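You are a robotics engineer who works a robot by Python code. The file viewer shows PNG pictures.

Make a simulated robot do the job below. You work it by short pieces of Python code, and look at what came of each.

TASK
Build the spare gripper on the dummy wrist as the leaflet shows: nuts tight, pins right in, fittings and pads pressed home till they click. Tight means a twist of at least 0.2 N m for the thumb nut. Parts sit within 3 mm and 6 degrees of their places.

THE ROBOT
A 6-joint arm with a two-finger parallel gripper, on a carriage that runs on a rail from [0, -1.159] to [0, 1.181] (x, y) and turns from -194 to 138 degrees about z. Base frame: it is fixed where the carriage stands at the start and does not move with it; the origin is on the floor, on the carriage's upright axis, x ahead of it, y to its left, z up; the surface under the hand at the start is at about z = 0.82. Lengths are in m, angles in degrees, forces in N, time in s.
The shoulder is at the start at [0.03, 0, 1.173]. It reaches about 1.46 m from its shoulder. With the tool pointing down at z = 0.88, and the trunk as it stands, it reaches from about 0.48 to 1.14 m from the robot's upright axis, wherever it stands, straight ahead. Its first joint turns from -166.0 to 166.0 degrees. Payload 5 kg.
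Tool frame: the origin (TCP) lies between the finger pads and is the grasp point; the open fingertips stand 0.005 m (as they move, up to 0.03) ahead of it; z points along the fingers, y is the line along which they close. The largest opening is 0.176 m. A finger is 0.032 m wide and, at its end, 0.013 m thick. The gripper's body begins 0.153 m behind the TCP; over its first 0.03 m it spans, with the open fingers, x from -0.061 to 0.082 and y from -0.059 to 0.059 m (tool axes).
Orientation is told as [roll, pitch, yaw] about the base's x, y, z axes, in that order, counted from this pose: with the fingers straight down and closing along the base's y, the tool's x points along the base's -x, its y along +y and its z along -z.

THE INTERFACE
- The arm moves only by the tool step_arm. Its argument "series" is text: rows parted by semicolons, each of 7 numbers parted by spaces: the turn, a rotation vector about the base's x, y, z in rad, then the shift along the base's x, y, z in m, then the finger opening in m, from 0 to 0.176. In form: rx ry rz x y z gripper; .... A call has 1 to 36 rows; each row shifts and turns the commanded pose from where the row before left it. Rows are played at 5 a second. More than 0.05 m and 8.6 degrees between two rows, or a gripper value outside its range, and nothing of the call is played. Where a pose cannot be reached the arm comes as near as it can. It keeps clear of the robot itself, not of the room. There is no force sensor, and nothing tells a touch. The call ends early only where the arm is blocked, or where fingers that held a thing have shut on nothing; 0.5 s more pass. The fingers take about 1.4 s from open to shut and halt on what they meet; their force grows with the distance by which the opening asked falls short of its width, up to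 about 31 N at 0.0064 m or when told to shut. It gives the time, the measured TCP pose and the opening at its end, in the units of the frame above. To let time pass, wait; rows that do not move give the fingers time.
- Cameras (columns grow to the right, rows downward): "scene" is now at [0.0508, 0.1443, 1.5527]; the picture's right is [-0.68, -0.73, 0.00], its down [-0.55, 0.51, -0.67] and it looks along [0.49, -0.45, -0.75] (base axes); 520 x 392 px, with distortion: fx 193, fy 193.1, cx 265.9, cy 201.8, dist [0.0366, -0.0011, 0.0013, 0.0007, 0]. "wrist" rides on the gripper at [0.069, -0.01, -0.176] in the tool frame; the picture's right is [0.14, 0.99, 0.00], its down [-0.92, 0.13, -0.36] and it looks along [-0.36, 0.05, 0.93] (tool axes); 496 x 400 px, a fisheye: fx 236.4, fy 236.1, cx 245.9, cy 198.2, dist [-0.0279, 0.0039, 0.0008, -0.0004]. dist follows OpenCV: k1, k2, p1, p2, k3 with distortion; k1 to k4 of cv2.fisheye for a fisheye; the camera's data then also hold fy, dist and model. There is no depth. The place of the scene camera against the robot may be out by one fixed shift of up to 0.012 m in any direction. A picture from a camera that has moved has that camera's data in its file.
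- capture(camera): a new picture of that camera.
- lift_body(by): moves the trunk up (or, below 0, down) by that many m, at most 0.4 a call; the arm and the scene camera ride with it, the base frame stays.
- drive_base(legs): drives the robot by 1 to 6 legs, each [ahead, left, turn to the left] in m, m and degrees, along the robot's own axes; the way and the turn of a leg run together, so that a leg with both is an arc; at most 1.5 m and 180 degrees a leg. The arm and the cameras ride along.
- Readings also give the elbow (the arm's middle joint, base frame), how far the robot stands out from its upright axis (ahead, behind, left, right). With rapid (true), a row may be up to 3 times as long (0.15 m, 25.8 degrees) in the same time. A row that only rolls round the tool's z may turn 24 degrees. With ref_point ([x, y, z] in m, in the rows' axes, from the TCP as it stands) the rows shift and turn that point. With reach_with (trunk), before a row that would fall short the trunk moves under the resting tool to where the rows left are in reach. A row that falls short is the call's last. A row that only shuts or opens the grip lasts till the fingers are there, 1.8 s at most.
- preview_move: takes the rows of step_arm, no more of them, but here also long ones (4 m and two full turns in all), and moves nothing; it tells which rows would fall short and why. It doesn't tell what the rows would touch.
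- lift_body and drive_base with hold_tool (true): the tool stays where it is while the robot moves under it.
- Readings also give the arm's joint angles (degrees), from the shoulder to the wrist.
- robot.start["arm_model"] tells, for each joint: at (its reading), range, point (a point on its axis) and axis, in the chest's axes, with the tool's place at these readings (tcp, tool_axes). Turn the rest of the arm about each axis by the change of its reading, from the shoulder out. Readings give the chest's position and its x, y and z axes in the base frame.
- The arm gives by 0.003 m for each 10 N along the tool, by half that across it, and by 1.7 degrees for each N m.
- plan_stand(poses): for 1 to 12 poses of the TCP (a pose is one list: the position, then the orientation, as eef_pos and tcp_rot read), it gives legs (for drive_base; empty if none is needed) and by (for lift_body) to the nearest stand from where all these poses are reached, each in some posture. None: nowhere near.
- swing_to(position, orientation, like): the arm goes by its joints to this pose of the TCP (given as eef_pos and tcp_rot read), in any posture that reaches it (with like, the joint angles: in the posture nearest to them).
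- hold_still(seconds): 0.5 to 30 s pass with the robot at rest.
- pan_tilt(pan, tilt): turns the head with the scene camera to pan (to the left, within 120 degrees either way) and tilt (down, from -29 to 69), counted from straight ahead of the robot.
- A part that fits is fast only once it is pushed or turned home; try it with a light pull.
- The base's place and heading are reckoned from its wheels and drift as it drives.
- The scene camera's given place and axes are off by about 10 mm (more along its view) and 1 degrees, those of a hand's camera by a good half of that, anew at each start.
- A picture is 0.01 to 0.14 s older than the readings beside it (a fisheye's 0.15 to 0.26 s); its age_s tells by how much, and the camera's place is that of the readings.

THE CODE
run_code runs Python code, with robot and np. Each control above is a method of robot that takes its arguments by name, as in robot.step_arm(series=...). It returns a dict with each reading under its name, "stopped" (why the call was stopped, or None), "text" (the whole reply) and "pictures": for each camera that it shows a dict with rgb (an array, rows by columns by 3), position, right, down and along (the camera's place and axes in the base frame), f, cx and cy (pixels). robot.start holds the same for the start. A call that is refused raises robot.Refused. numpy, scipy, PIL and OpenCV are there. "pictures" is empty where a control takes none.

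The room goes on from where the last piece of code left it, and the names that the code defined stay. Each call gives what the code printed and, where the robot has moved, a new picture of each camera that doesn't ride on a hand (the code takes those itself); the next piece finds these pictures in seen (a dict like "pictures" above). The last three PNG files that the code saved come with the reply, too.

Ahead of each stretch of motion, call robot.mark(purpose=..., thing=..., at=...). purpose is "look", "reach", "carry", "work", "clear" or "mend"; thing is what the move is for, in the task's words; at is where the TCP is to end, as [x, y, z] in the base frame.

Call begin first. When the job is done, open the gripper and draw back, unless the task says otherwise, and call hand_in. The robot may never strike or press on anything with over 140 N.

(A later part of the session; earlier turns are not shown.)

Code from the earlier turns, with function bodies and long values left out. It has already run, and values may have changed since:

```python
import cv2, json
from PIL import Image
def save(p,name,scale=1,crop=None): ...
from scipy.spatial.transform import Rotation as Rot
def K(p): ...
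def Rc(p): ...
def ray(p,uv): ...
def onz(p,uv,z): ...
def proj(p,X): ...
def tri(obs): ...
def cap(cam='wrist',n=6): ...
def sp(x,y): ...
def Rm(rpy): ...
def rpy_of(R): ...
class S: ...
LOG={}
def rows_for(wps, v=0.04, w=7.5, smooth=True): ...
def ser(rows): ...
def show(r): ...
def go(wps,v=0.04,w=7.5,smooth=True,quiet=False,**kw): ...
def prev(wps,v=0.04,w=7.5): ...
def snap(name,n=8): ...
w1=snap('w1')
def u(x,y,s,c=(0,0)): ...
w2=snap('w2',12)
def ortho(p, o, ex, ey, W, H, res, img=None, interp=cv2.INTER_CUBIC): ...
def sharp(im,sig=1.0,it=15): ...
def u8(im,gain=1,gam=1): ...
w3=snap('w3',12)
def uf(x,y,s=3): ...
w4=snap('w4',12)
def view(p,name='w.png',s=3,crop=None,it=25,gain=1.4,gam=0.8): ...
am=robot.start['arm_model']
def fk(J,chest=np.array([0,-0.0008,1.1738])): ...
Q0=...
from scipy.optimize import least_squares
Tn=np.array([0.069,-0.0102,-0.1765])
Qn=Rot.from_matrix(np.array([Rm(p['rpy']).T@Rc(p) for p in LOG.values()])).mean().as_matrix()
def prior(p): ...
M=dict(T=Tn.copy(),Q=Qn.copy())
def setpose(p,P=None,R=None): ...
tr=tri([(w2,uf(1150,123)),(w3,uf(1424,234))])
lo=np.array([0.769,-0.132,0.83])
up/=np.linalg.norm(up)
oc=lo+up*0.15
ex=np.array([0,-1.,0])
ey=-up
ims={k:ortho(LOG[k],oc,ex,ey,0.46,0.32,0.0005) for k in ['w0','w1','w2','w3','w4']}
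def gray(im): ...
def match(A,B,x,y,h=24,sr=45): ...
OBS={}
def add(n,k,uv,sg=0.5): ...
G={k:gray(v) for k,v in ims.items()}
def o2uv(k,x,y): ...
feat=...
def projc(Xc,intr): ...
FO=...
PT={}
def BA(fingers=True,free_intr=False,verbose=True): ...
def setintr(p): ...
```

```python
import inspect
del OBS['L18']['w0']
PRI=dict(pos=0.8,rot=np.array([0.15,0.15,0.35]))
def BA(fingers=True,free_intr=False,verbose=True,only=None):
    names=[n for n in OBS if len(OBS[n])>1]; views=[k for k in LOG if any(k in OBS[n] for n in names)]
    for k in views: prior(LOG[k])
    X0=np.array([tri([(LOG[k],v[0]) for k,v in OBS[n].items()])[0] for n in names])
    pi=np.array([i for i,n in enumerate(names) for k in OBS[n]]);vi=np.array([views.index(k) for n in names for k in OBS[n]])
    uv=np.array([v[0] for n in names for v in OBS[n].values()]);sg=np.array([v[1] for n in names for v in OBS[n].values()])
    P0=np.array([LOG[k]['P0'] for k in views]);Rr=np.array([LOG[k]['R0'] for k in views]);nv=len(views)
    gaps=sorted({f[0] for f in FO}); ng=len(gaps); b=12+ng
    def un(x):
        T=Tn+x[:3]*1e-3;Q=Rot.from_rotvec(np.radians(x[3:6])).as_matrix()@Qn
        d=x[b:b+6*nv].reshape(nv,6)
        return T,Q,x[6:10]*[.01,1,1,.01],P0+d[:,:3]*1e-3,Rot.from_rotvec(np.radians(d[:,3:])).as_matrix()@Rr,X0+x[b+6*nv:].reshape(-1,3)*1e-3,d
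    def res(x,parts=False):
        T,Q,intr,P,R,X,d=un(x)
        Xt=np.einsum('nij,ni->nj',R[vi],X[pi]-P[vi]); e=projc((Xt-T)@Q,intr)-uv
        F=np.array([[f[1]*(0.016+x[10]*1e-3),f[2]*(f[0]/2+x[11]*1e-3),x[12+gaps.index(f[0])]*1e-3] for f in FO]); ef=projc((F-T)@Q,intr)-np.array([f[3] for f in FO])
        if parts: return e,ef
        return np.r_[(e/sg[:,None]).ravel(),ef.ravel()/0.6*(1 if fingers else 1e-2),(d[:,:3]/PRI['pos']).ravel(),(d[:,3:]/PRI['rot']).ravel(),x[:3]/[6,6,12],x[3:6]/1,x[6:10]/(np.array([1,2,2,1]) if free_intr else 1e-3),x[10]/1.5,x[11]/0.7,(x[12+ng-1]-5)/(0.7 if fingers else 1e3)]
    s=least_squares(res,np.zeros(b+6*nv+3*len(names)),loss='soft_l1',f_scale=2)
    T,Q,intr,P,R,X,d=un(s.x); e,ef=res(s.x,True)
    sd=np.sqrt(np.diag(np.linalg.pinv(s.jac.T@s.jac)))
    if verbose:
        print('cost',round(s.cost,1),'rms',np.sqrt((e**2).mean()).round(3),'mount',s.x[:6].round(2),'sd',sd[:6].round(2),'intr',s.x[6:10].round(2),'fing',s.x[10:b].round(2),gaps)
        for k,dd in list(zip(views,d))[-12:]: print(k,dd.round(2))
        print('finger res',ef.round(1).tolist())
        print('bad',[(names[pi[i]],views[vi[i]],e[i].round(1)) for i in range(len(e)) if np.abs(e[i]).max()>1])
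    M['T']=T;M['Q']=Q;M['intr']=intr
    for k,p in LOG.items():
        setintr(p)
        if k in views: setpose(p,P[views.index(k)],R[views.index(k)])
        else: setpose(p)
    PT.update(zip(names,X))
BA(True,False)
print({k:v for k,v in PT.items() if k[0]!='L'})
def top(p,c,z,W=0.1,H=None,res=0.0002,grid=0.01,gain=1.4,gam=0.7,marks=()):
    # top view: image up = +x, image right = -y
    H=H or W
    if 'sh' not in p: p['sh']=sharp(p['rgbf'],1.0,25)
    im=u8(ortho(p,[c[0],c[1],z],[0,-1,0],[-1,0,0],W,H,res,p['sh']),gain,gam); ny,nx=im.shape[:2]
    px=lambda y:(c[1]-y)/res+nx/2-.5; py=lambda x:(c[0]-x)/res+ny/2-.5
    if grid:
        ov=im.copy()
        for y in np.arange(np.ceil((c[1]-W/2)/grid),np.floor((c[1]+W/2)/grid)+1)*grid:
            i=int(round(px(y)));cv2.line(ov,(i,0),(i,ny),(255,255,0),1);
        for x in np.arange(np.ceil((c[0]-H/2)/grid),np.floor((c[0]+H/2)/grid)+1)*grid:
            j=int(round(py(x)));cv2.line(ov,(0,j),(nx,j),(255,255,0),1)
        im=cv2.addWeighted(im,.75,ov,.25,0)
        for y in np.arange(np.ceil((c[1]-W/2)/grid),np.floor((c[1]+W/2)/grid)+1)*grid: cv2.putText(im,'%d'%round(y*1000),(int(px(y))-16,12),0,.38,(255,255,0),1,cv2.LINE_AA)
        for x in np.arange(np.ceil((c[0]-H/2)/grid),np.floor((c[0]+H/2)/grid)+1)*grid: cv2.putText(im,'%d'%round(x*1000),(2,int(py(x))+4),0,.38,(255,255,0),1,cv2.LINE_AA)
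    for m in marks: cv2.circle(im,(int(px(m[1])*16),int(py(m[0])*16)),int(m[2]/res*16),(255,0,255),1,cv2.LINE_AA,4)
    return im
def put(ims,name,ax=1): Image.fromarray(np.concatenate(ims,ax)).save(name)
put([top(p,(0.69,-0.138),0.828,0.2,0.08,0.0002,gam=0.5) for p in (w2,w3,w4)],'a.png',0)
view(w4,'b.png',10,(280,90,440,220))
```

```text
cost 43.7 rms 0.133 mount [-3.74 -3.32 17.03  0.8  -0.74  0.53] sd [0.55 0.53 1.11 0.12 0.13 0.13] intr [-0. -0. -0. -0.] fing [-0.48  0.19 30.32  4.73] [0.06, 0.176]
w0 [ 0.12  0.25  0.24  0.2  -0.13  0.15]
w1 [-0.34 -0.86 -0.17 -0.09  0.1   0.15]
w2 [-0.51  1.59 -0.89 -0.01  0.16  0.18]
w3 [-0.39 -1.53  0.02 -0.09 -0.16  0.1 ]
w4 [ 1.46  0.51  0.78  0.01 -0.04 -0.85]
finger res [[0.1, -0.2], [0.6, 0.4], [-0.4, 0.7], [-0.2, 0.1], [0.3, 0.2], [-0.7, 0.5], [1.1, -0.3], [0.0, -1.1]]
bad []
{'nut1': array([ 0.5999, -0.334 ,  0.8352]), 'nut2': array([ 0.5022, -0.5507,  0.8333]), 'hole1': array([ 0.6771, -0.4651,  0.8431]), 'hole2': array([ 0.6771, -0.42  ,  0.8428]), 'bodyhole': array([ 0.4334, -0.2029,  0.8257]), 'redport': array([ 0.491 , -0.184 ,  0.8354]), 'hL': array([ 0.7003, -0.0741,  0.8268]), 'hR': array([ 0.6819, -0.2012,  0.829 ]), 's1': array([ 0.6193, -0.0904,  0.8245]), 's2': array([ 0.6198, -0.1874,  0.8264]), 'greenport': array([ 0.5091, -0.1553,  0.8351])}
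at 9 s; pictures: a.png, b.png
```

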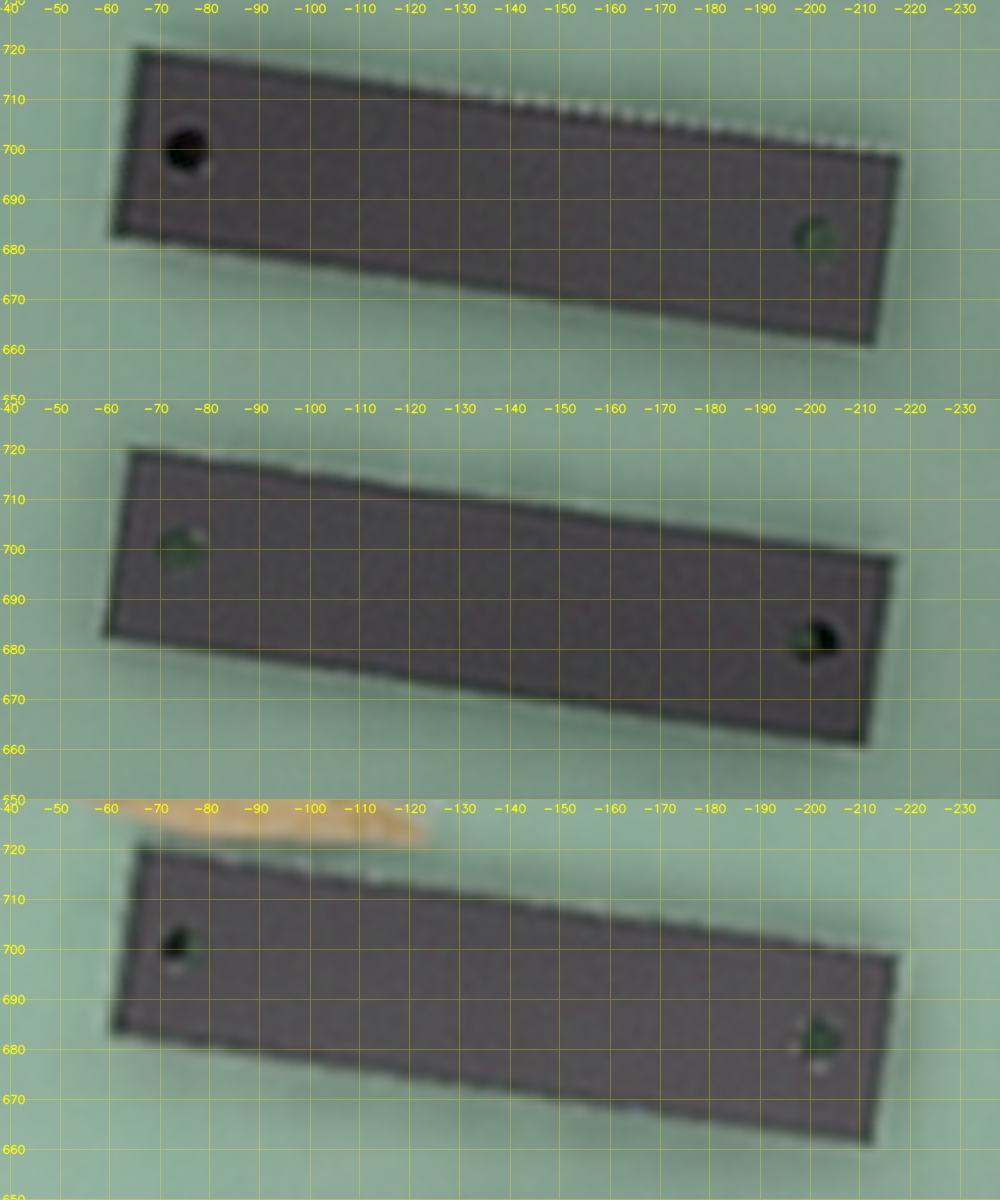

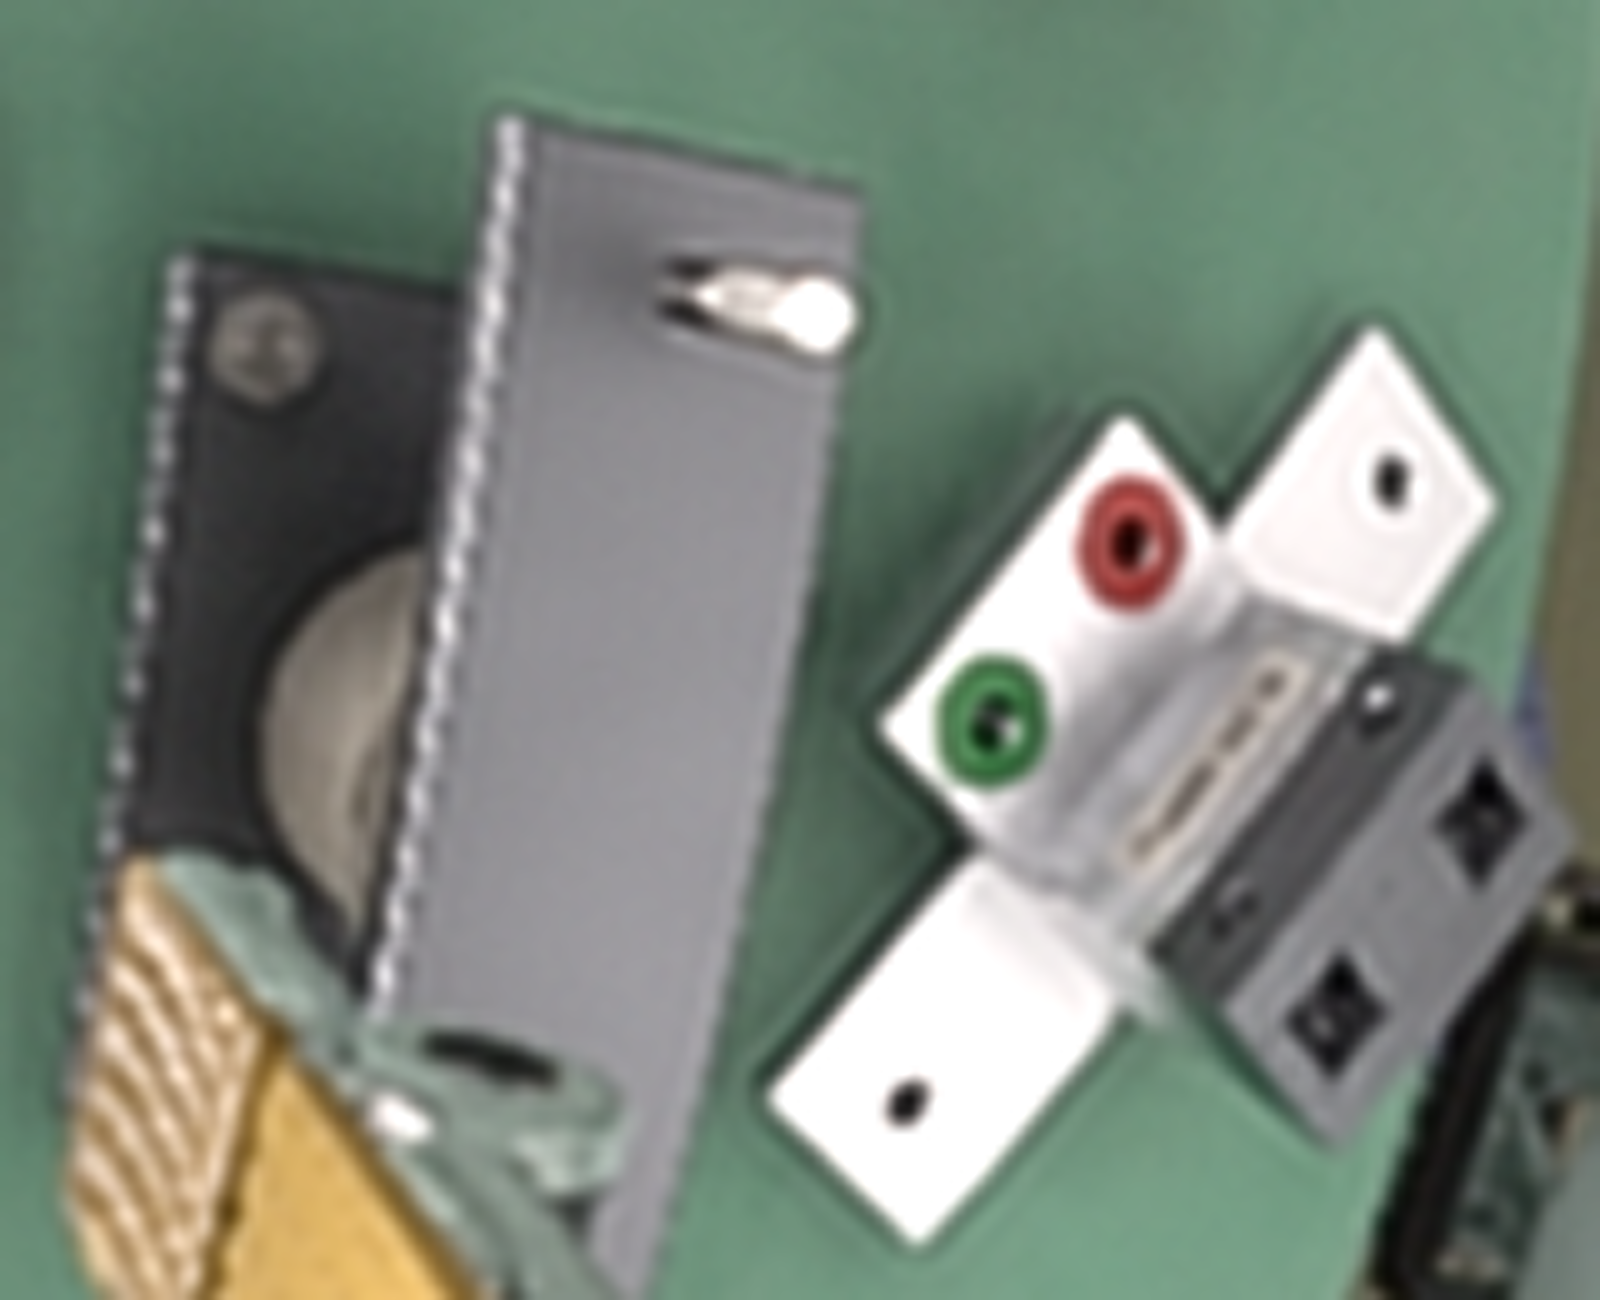

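```python
print(tri([(w2,uf(830,1137)),(w3,uf(1157,1082)),(w4,u(868,155,3))]))
print(tri([(w2,uf(841,1017)),(w3,uf(1157,979)),(w4,u(745,147,3))]))
print('leaf',tri([(w2,uf(1013,848)),(w3,uf(1254,823)),(w1,u(653,698,2.5))]))
c4=(280,90)
view(w1,'a.png',10,(330,90,450,240))
view(w2,'b.png',8,(280,0,450,60))
```

```text
(array([ 0.6514, -0.28  ,  0.8204]), [array([-0. , -0.8]), array([-0.5, -0.7]), array([-1.8,  0.3])])
(array([ 0.7012, -0.2786,  0.821 ]), [array([ 0.6, -0.3]), array([-0. , -0.4]), array([-0.7, -0.5])])
leaf (array([ 0.7786, -0.35  ,  0.8243]), [array([ 0. , -0.4]), array([-0.2,  0.6]), array([ 0.1, -0.2])])
at 9 s; pictures: a.png, b.png
```

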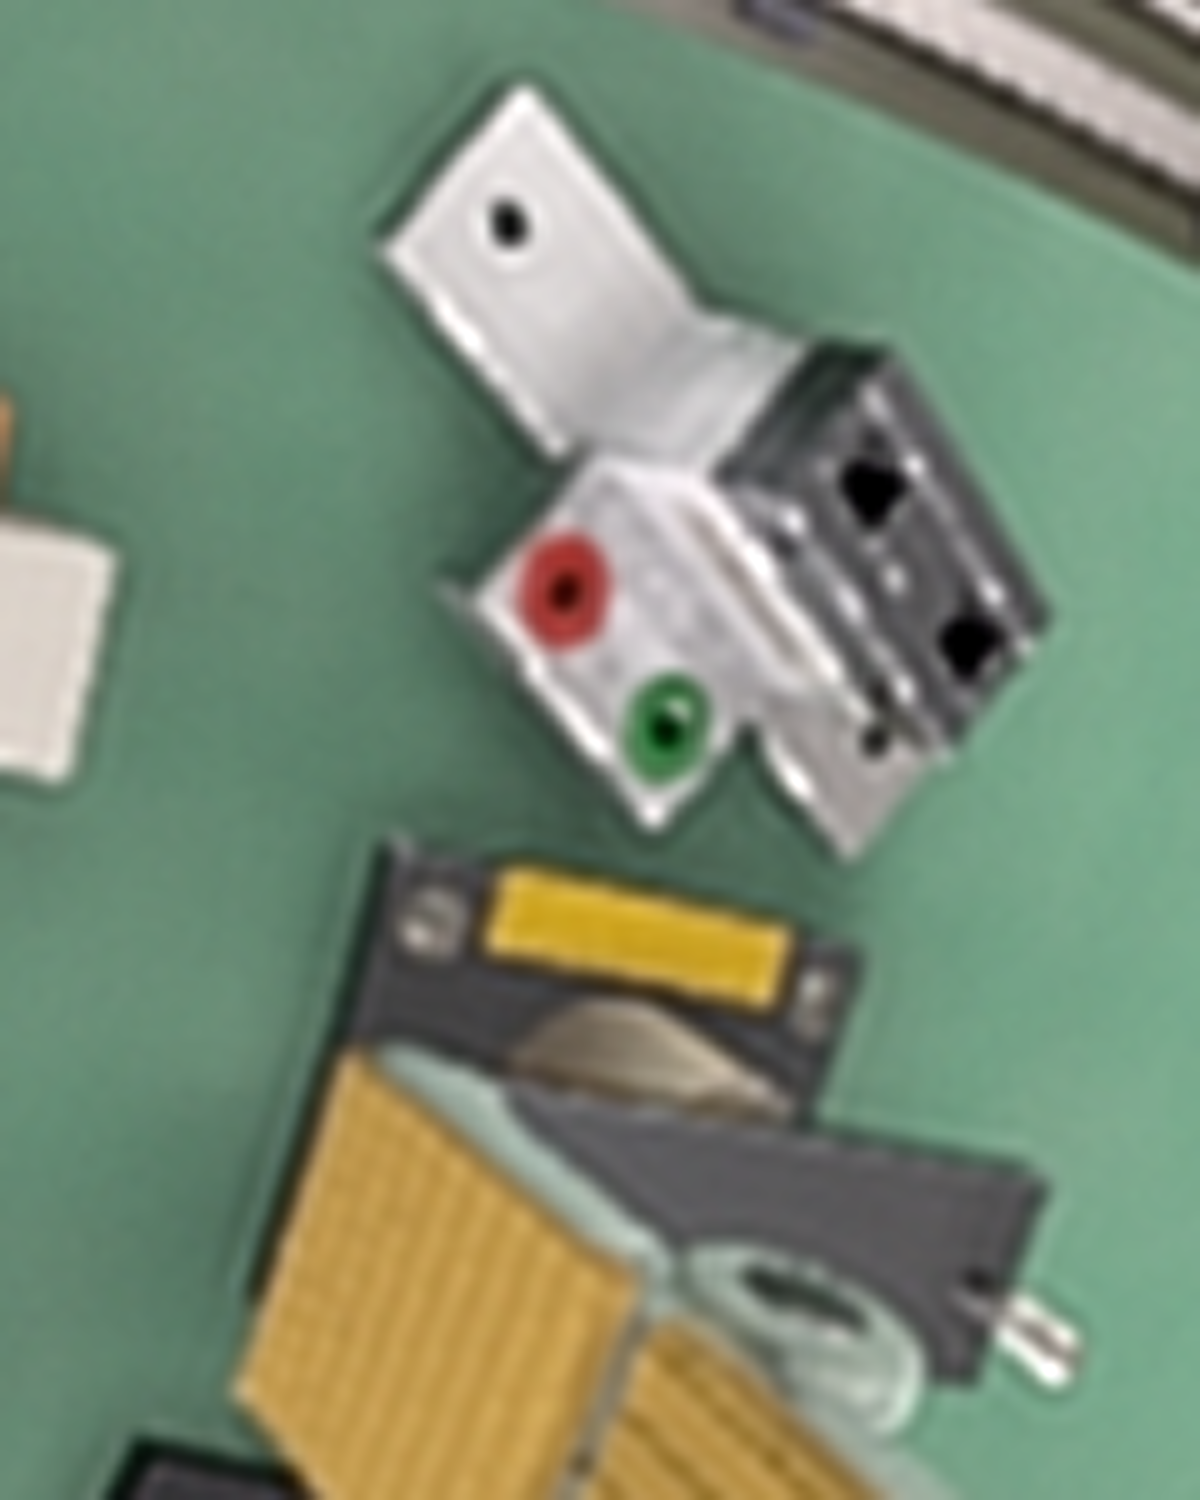

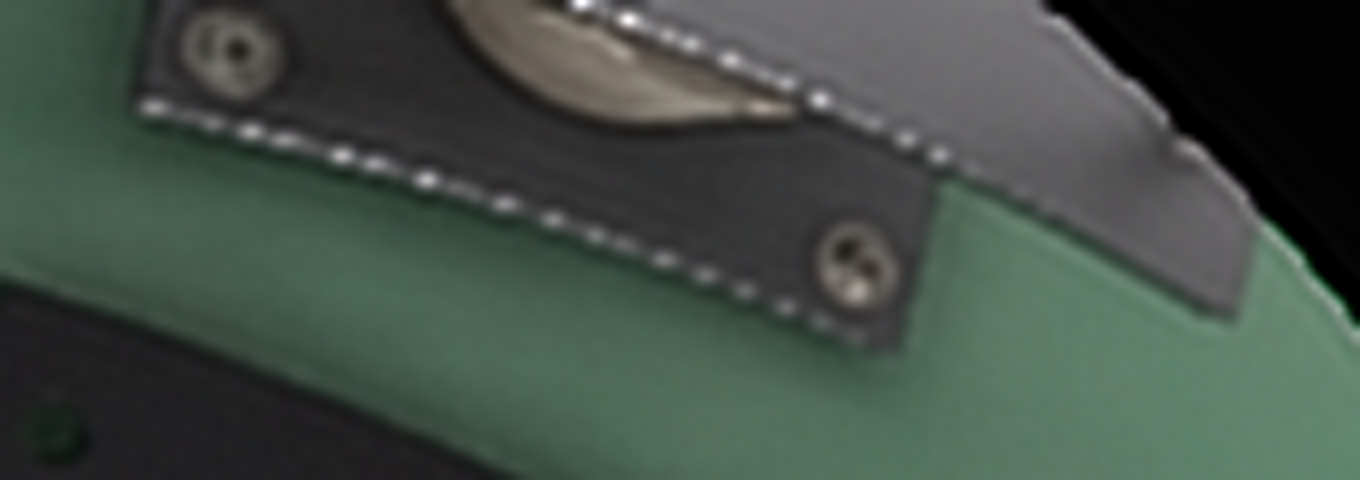

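```python
for k,p in LOG.items(): print(k,((p['P']-p['cmd'])*1000).round(1),np.degrees(Rot.from_matrix(p['R']@p['cmdR'].T).as_rotvec()).round(2),'| prior',((p['P0']-p['cmd'])*1000).round(1),np.degrees(Rot.from_matrix(p['R0']@p['cmdR'].T).as_rotvec()).round(2))
_snap=snap
def snap(name,n=10):
    p=_snap(name,n); setintr(p); setpose(p); p['sh']=sharp(p['rgbf'],1.0,25); return p
r=go([([0.690,-0.139,0.90],[0,0,82.3],None),([0.690,-0.139,0.854],None,None)],v=0.025)
w5=snap('w5'); view(w5); print(w5['P3'])
put([top(w5,(0.69,-0.138),0.827,0.2,0.1,0.0002,gam=0.5)],'a.png',0)
```

```text
w0 [0.6 0.3 0.6] [ 0.16 -0.14  0.14] | prior [ 0.5 -0.   0.4] [-0.03 -0.01 -0.01]
w1 [-0.6 -0.1 -0.4] [-0.36  0.38  0.08] | prior [-0.3  0.8 -0.2] [-0.27  0.28 -0.06]
w2 [-0.3  1.5 -1.9] [-0.14  0.4   0.37] | prior [ 0.2 -0.1 -1. ] [-0.13  0.24  0.18]
w3 [-1.  -1.4 -0.4] [-0.66 -0.44 -0.19] | prior [-0.6  0.1 -0.4] [-0.58 -0.28 -0.29]
w4 [1.6 1.3 0.8] [ 0.11  0.09 -0.65] | prior [0.1 0.8 0.1] [0.1  0.13 0.2 ]
t 10.6 pos [0.6917, -0.1374, 0.8593] rot [-0.7, 0.2, 82.4] gap 0.0609 err_mm [1.7 1.6 5.3] stopped None J [11.8, 42.8, 0.0, 117.9, -0.2, 18.8, -94.1]
[[ 0.6917 -0.1374  0.8593]
 [ 0.6902 -0.1391  0.8577]
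 [ 0.6909 -0.1393  0.8578]]
at 11 s; pictures: scene, w.png, a.png
```

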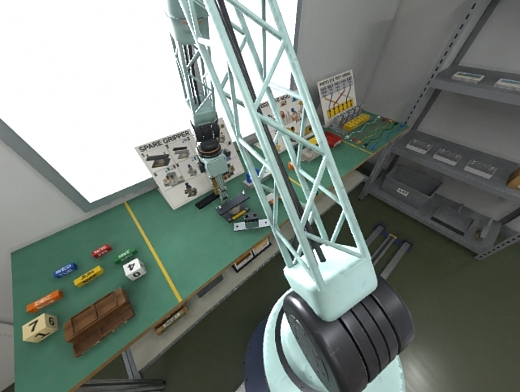

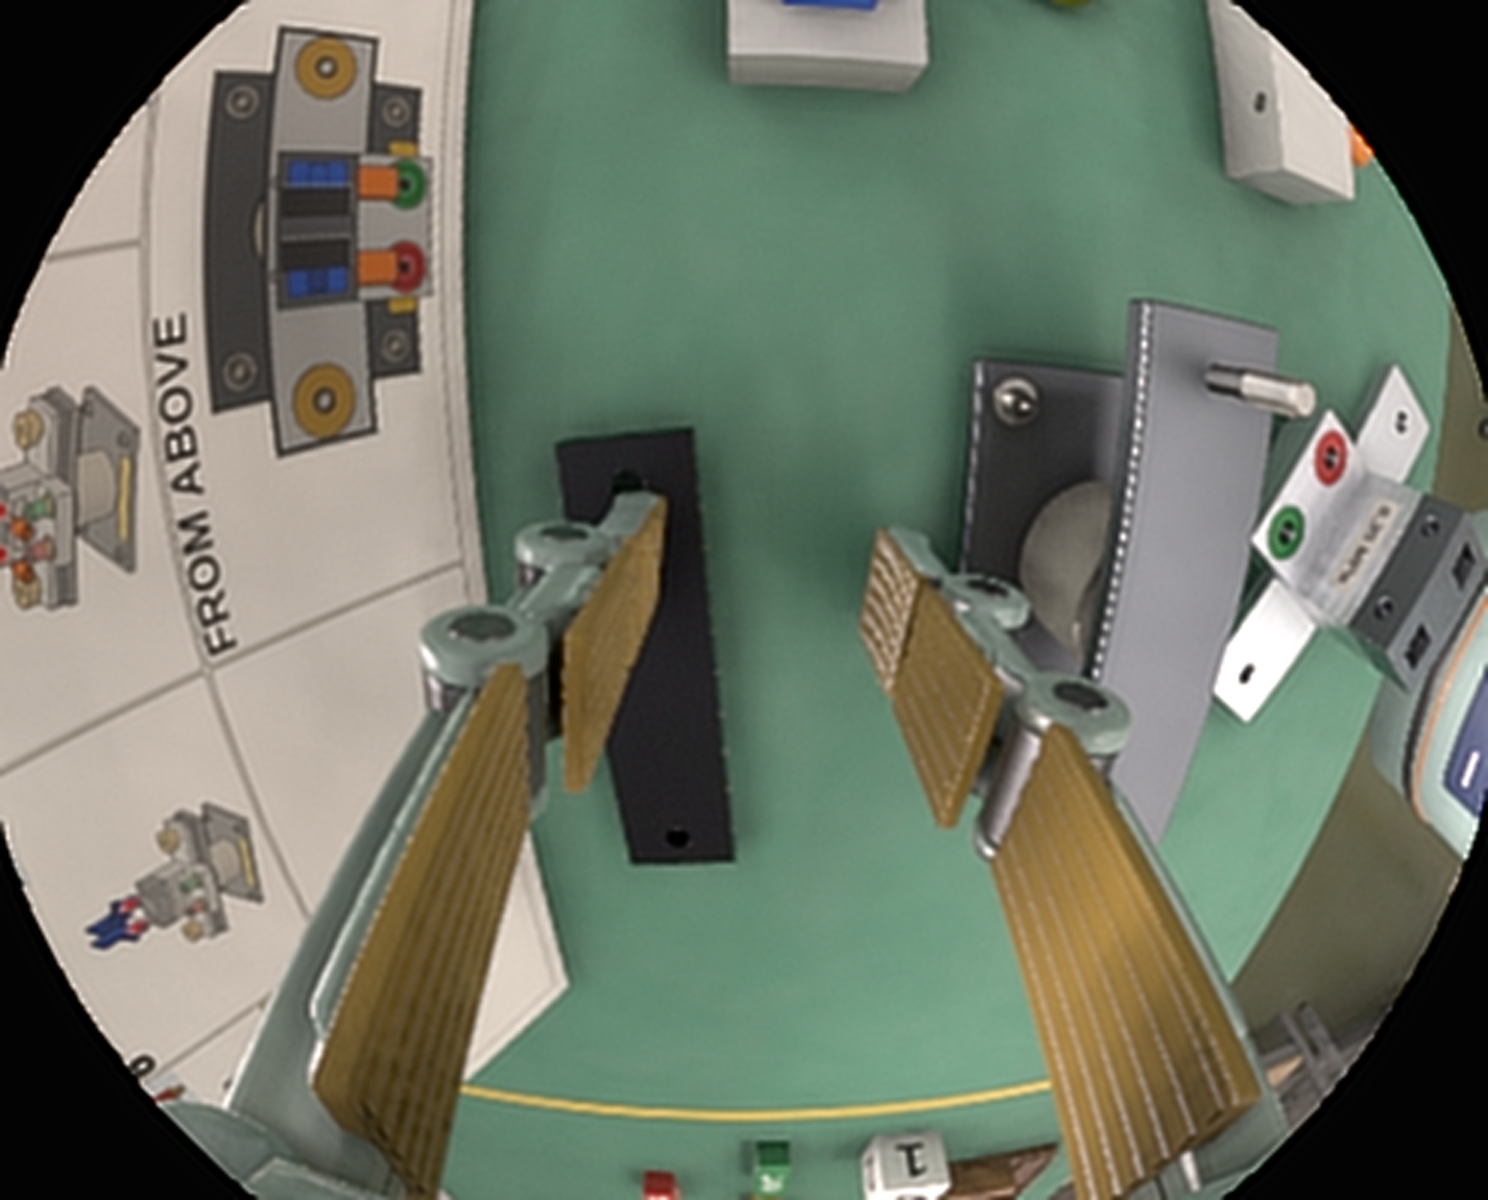

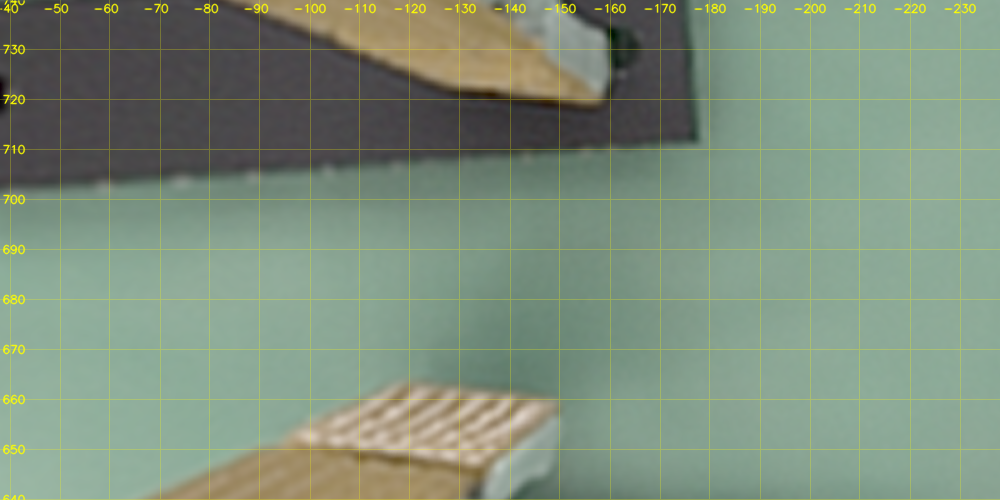

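```python
C=onz(w5,[u(*a,3) for a in [(555,443),(694,428),(735,861),(631,863)]],0.827);print(C,C.mean(0)); d=C[2]-C[1]+C[3]-C[0]; ang=np.degrees(np.arctan2(d[1],d[0]));print(ang)
c=C.mean(0)
robot.mark(purpose='mend',thing='black plate',at=[c[0],c[1],0.852])
r=go([([0.690,-0.139,0.875],None,None),([c[0]-0.001,c[1]-0.001,0.878],[0,0,ang+0.5],0.054)],v=0.02)
w6=snap('w6'); view(w6); print(w6['P3'])
put([top(p,c,0.828,0.2,0.1,0.0002,gam=0.5) for p in (w5,w6)],'a.png',0)
view(w5,'b.png',8,(60,0,170,160))
```

```text
[[ 0.7504 -0.1742  0.827 ]
 [ 0.7111 -0.1775  0.827 ]
 [ 0.7007 -0.0251  0.827 ]
 [ 0.7391 -0.0221  0.827 ]] [ 0.7253 -0.0997  0.827 ]
94.0808883889841
t 12.2 pos [0.7254, -0.0992, 0.8791] rot [-0.1, 0.2, 94.7] gap 0.0549 err_mm [1.1 1.5 1.1] stopped None J [8.0, 42.3, 0.0, 113.9, -0.6, 23.7, -102.1]
[[ 0.7254 -0.0992  0.8791]
 [ 0.7248 -0.1003  0.8787]
 [ 0.7251 -0.1     0.8788]]
at 12 s; pictures: scene, w.png, a.png, b.png
```

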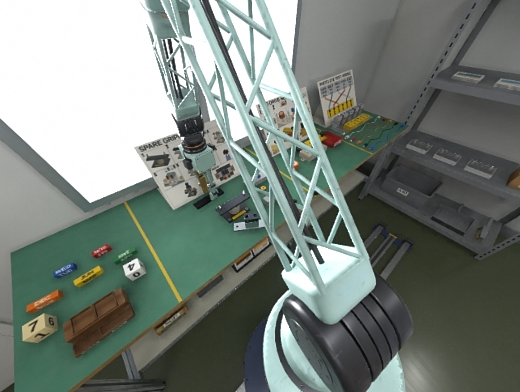

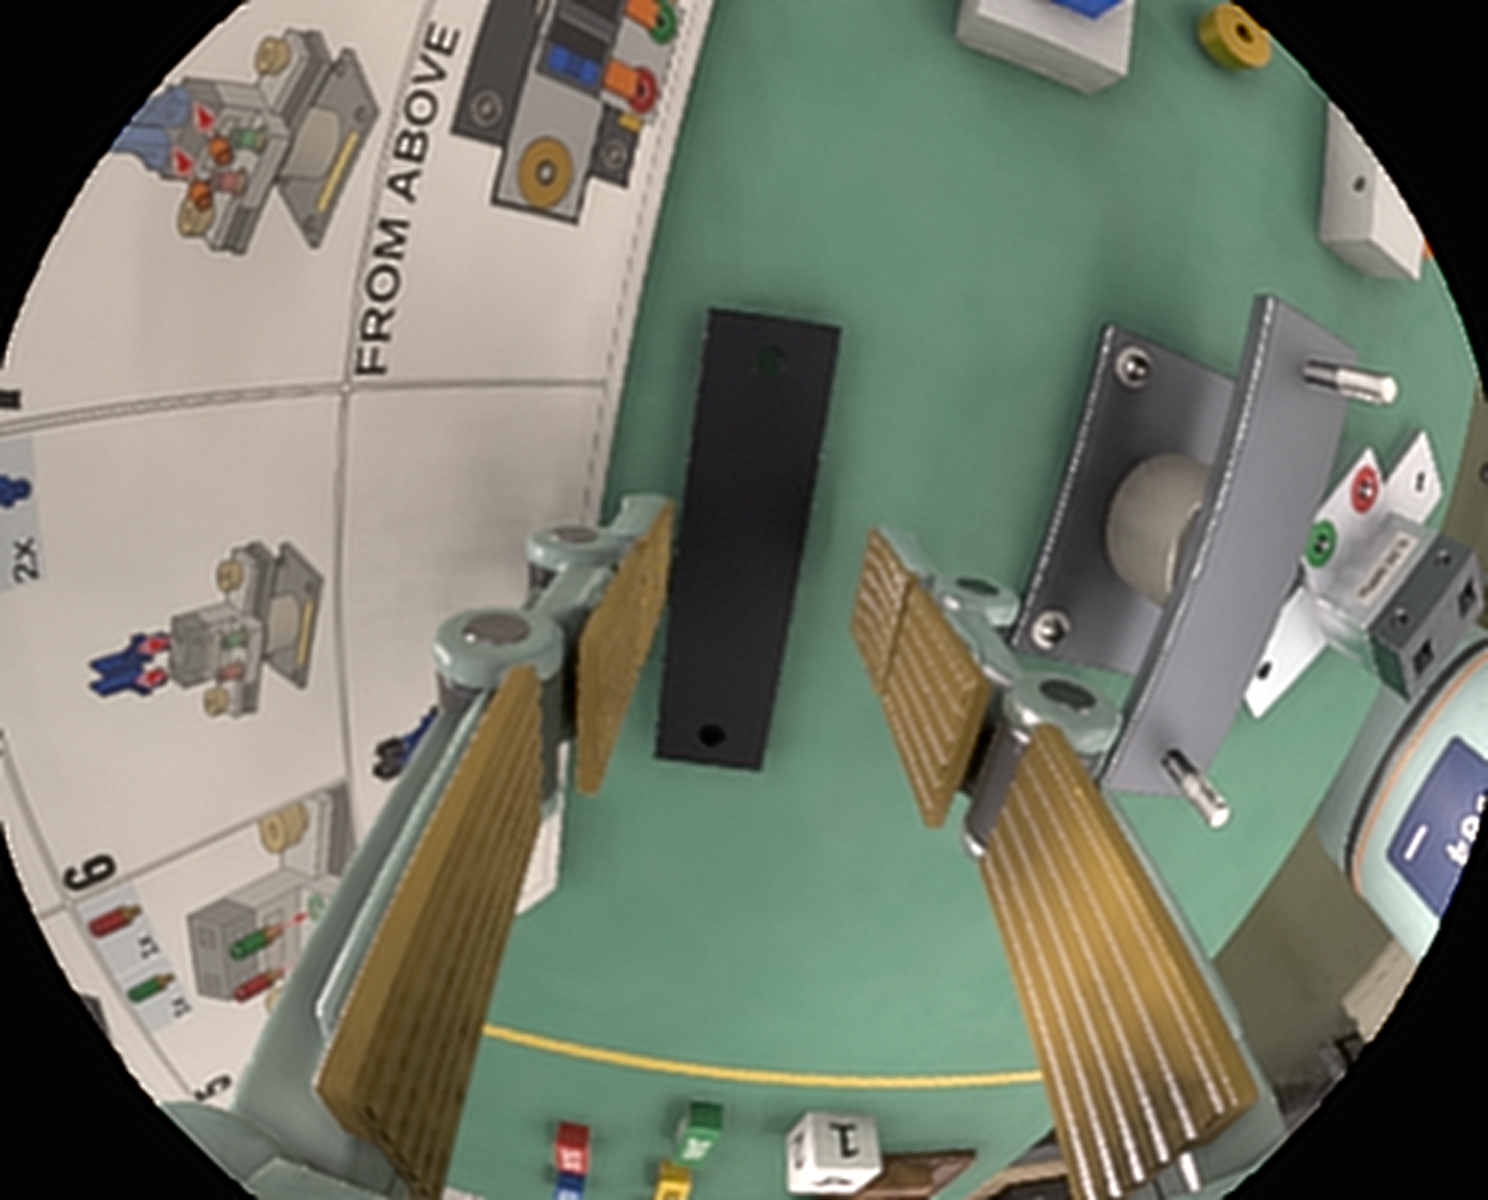

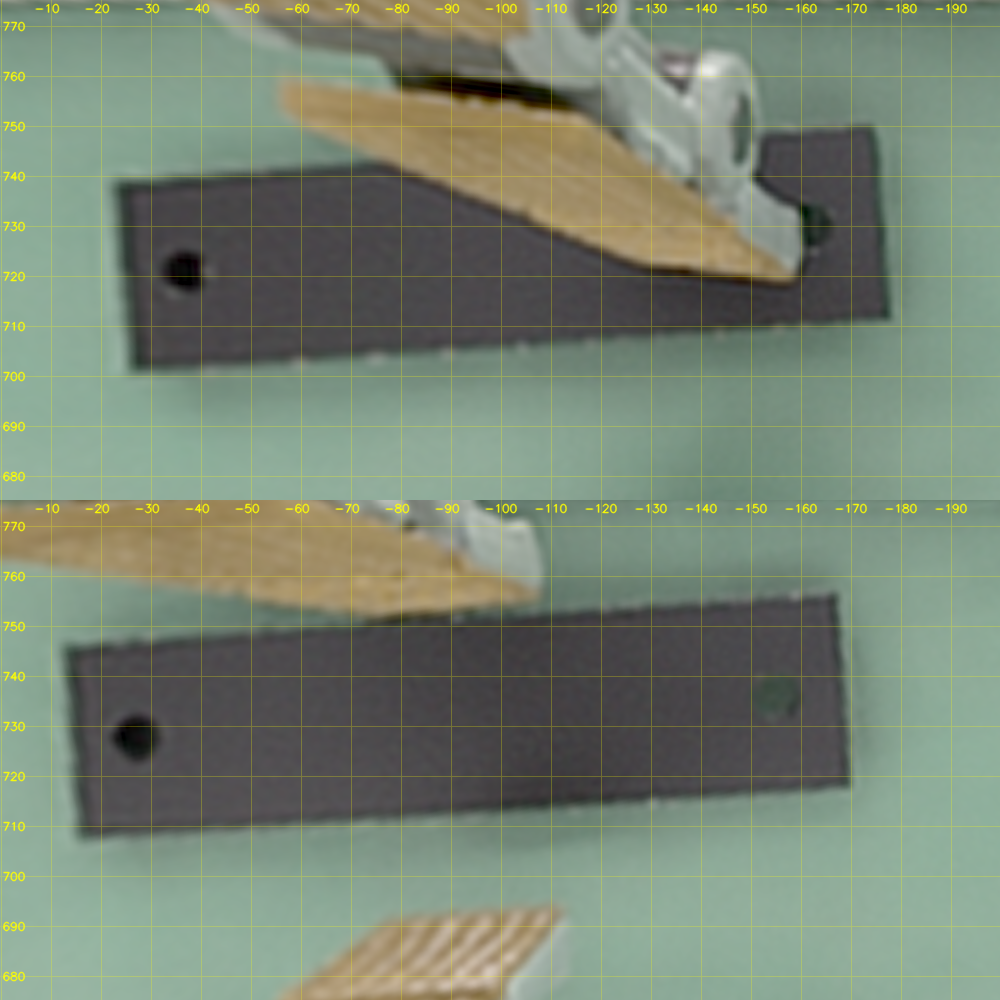

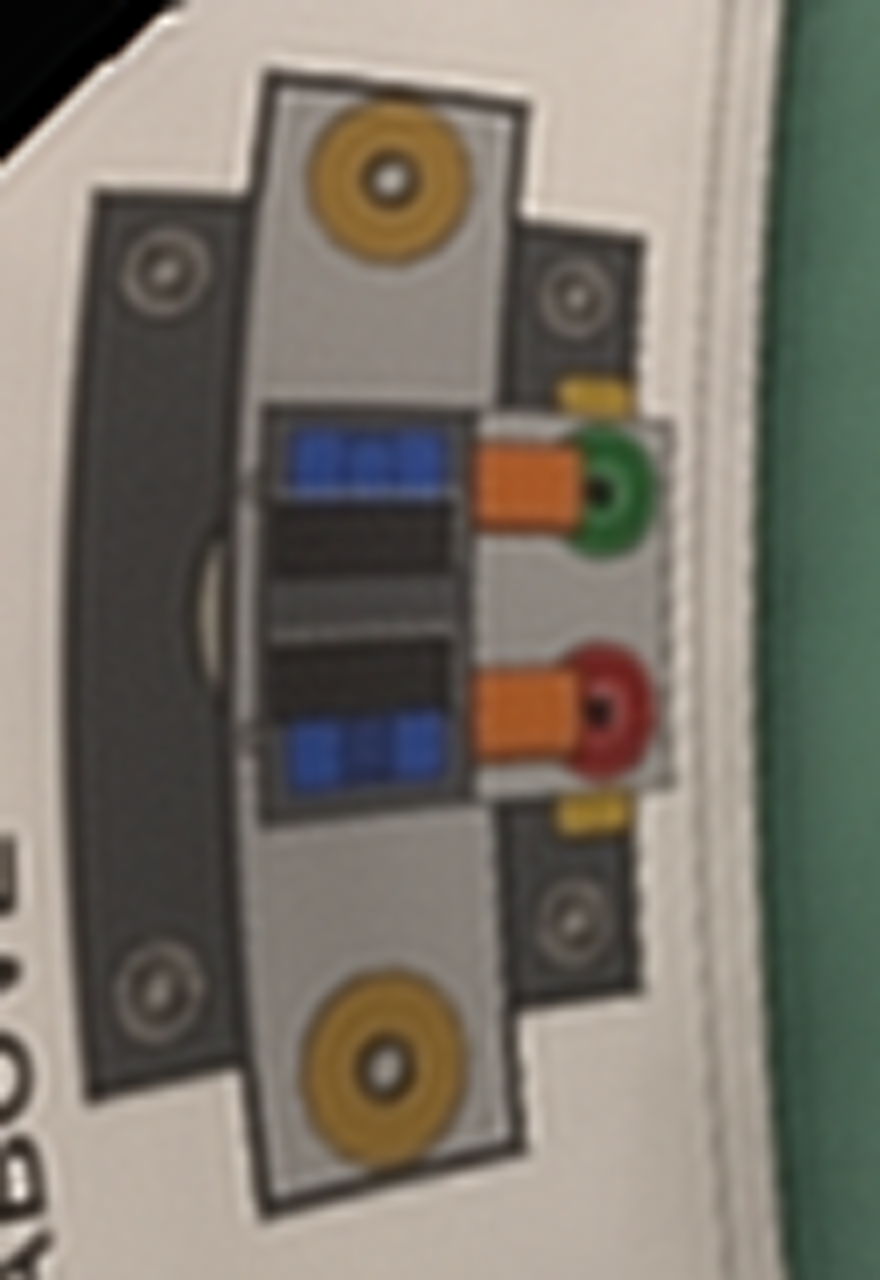

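```python
w6b=cap('wrist',6); print('diff',np.abs(cv2.GaussianBlur(w6b['rgbf']-w6['rgbf'],(0,0),1)).max())
C=onz(w6,[u(*a,3) for a in [(709,309),(841,327),(762,770),(655,758)]],0.828);print(C,C.mean(0)); d=C[2]-C[1]+C[3]-C[0]; ang=np.degrees(np.arctan2(d[1],d[0]));print(ang)
c=C.mean(0)
print('leaflet foot',onz(w6,u(620,430,3),0.822))
if np.abs(cv2.GaussianBlur(w6b['rgbf']-w6['rgbf'],(0,0),1)).max()<12:
    robot.mark(purpose='reach',thing='black plate',at=[c[0],c[1],0.851])
    r=go([([c[0]-0.001,c[1]-0.0007,0.870],[0,0,ang],0.051),([c[0]-0.001,c[1]-0.0007,0.851],None,None)],v=0.01)
    w7=snap('w7'); view(w7); print(w7['P3'])
```

```text
diff 3.6852427
[[ 0.7565 -0.1667  0.828 ]
 [ 0.7178 -0.17    0.828 ]
 [ 0.7068 -0.016   0.828 ]
 [ 0.7457 -0.0124  0.828 ]] [ 0.7317 -0.0913  0.828 ]
94.04681225717549
leaflet foot [ 0.7764 -0.1247  0.822 ]
t 13.4 pos [0.7298, -0.0909, 0.8509] rot [0.0, 0.1, 94.0] gap 0.0504 err_mm [-0.9  1.1 -0.1] stopped None J [7.4, 44.7, 0.0, 113.4, -0.4, 21.8, -101.1]
[[ 0.7298 -0.0909  0.8509]
 [ 0.731  -0.0927  0.8506]
 [ 0.7308 -0.0928  0.8512]]
at 13 s; pictures: scene, w.png
```

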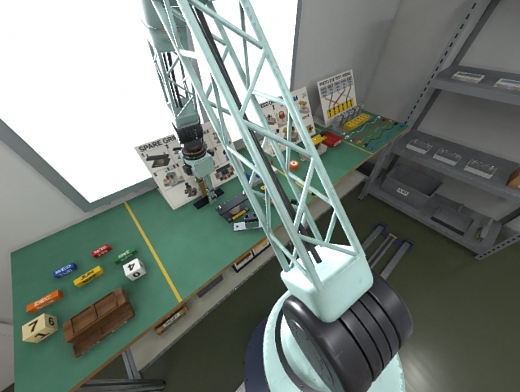

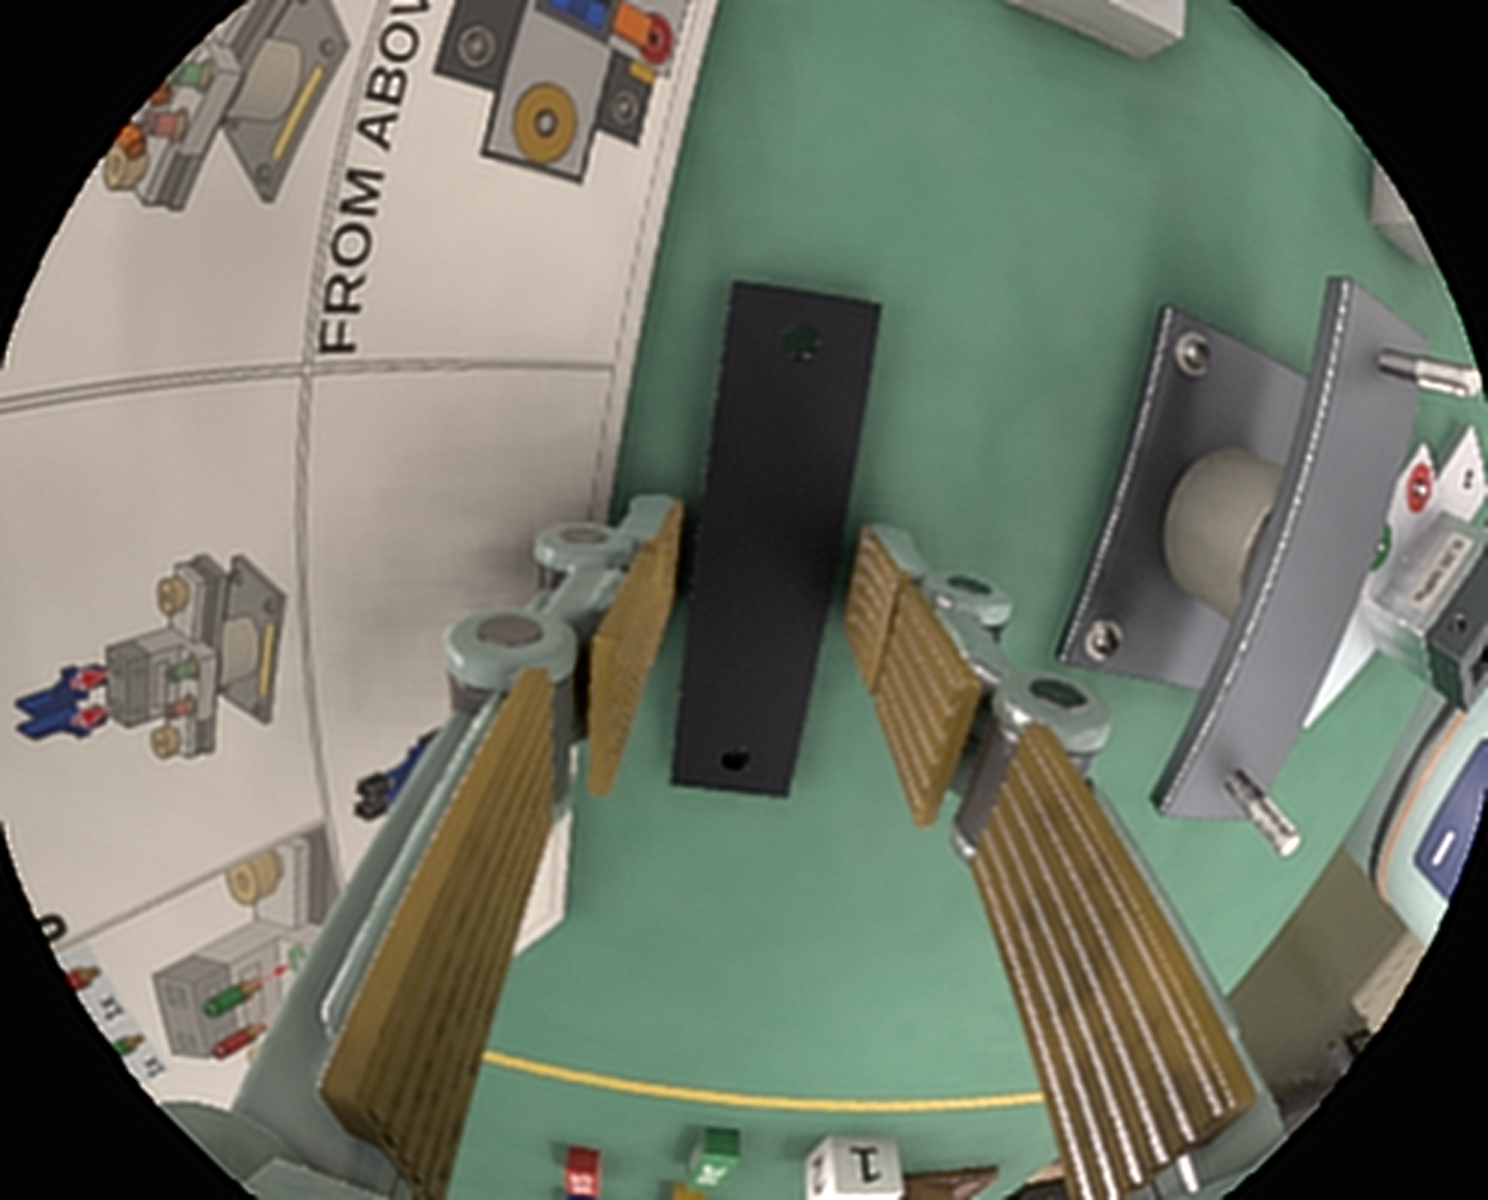

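```python
def grip(g,quiet=False):
    r=robot.step_arm(series='0 0 0 0 0 0 %.4f'%g); S.g=g; S.last=r
    if not quiet: show(r)
    return r
grip(0.028)
w8=snap('w8')
# leaflet plane
LP=np.array([v for k,v in PT.items() if k[0]=='L']); lc=LP.mean(0); ln=np.linalg.svd(LP-lc)[2][2]; ln*=np.sign(ln[2]); print(ln,np.std((LP-lc)@ln))
lex=np.cross([0,0,1],ln);lex/=np.linalg.norm(lex);ley=np.cross(lex,ln)
def automatch(k,names,exy,W=0.024,res=0.0005,sr=0.006,th=0.93,sg=0.25):
    p=LOG[k];n_ok=[]
    for n in names:
        X=PT[n]; uv=proj(p,X)[0]
        if np.hypot(uv[0]-246,uv[1]-198)>235 or not(8<uv[1]<392) or (X-p['position'])@p['along']<0: continue
        refs=[q for q in OBS[n] if q!=k]
        q=LOG[refs[0]]; nn=np.cross(*exy); d=ray(q,OBS[n][refs[0]][0])[0]; Xr=q['position']+d*((X-q['position'])@nn)/(d@nn)
        A=gray(ortho(q,Xr,*exy,W+2*sr+res,W+2*sr+res,res));B=gray(ortho(p,Xr,*exy,W+2*sr+res,W+2*sr+res,res))
        dq=np.linalg.norm(X-q['position']);dp=np.linalg.norm(X-p['position']); sb=np.sqrt(abs(dq**2-dp**2))/236/res+.01
        if dq>dp: B=cv2.GaussianBlur(B,(0,0),sb)
        else: A=cv2.GaussianBlur(A,(0,0),sb)
        c0=A.shape[0]//2; xy,m=match(A,B,c0,c0,int(round(W/2/res)),int(round(sr/res)))
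        if m>th: add(n,k,proj(p,Xr+np.array(exy[0])*(xy[0]-c0)*res+np.array(exy[1])*(xy[1]-c0)*res)[0],sg); n_ok.append(n)
    return n_ok
LN=[n for n in PT if n[0]=='L']
for k in ['w5','w6','w7']: print(k,automatch(k,LN,(lex,ley)))
for n,d in dict(s2=dict(w5=(1016,402),w6=(1133,367),w7=(1192,354)),s1=dict(w6=(1050,630),w7=(1102,639)),redport=dict(w5=(1330,458),w6=(1364,490)),greenport=dict(w5=(1285,531),w6=(1321,542)),nut1=dict(w6=(1243,32)),
   studR=dict(w4=(1085,364),w5=(1303,399),w6=(1388,388)),studL=dict(w6=(1219,814),w7=(1292,845))).items():
    for k,a in d.items(): add(n,k,u(*a,3))
add('studL','w1',u(1066,1368,10,(330,90)))
del OBS['hL'],OBS['hR']
BA()
print({k:v for k,v in PT.items() if k[0]!='L'})
print(tri([(w4,u(991,306,3)),(w5,u(1147,301,3)),(w6,u(1271,298,3)),(w7,u(1347,278,3))]))
view(w8)
```

```text
t 14.2 pos [0.7298, -0.0909, 0.8512] rot [-0.1, 0.1, 94.0] gap 0.0401 err_mm [-0.9  1.1  0.2] stopped None J [7.4, 44.7, 0.0, 113.4, -0.4, 21.8, -101.1]
[-0.8686 -0.0005  0.4955] 0.00035993422085490344
w5 ['L12', 'L13', 'L14', 'L15', 'L16', 'L18', 'L19', 'L34']
w6 ['L12', 'L13', 'L15', 'L16', 'L18', 'L19', 'L32', 'L33', 'L34', 'L38']
w7 ['L13', 'L18', 'L34', 'L38']
cost 70.5 rms 0.137 mount [-3.71 -4.07 16.44  0.64 -0.67  0.47] sd [0.46 0.45 0.97 0.1  0.1  0.12] intr [-0.  0. -0. -0.] fing [-0.43  0.4  30.64  4.65] [0.06, 0.176]
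w0 [ 0.08 -0.04 -0.01  0.08 -0.11  0.1 ]
w1 [-0.44 -1.18 -0.74 -0.16  0.11  0.12]
w2 [-0.66  1.5  -1.44 -0.05  0.13  0.1 ]
w3 [-0.53 -1.51 -0.41 -0.14 -0.21 -0.02]
w4 [ 0.63  0.51  0.2   0.13 -0.21 -0.92]
w5 [-0.12  0.02  2.23  0.17  0.68  0.07]
w6 [ 0.19  0.25 -0.79 -0.32  0.14 -0.01]
w7 [ 0.93  0.25  2.56 -0.05 -0.11  0.1 ]
finger res [[0.2, -0.2], [0.8, 0.5], [-0.4, 0.7], [-0.2, 0.1], [0.3, 0.2], [-0.7, 0.4], [1.3, -0.3], [0.2, -1.1]]
bad []
{'nut1': array([ 0.5994, -0.334 ,  0.8347]), 'nut2': array([ 0.5017, -0.551 ,  0.8331]), 'hole1': array([ 0.6766, -0.4653,  0.8427]), 'hole2': array([ 0.6766, -0.4202,  0.8424]), 'bodyhole': array([ 0.4327, -0.203 ,  0.8256]), 'redport': array([ 0.4905, -0.1836,  0.8343]), 'hL': array([ 0.7003, -0.0741,  0.8268]), 'hR': array([ 0.6819, -0.2012,  0.829 ]), 's1': array([ 0.6185, -0.0905,  0.8239]), 's2': array([ 0.619 , -0.1875,  0.8251]), 'greenport': array([ 0.5086, -0.1554,  0.8342]), 'studR': array([ 0.5851, -0.2037,  0.9094]), 'studL': array([ 0.5864, -0.0764,  0.9107])}
(array([ 0.6078, -0.2183,  0.8764]), [array([0.3, 0. ]), array([-0.6,  0.4]), array([ 0.1, -0.5]), array([0.1, 0.1])])
at 14 s; pictures: scene, w.png
```

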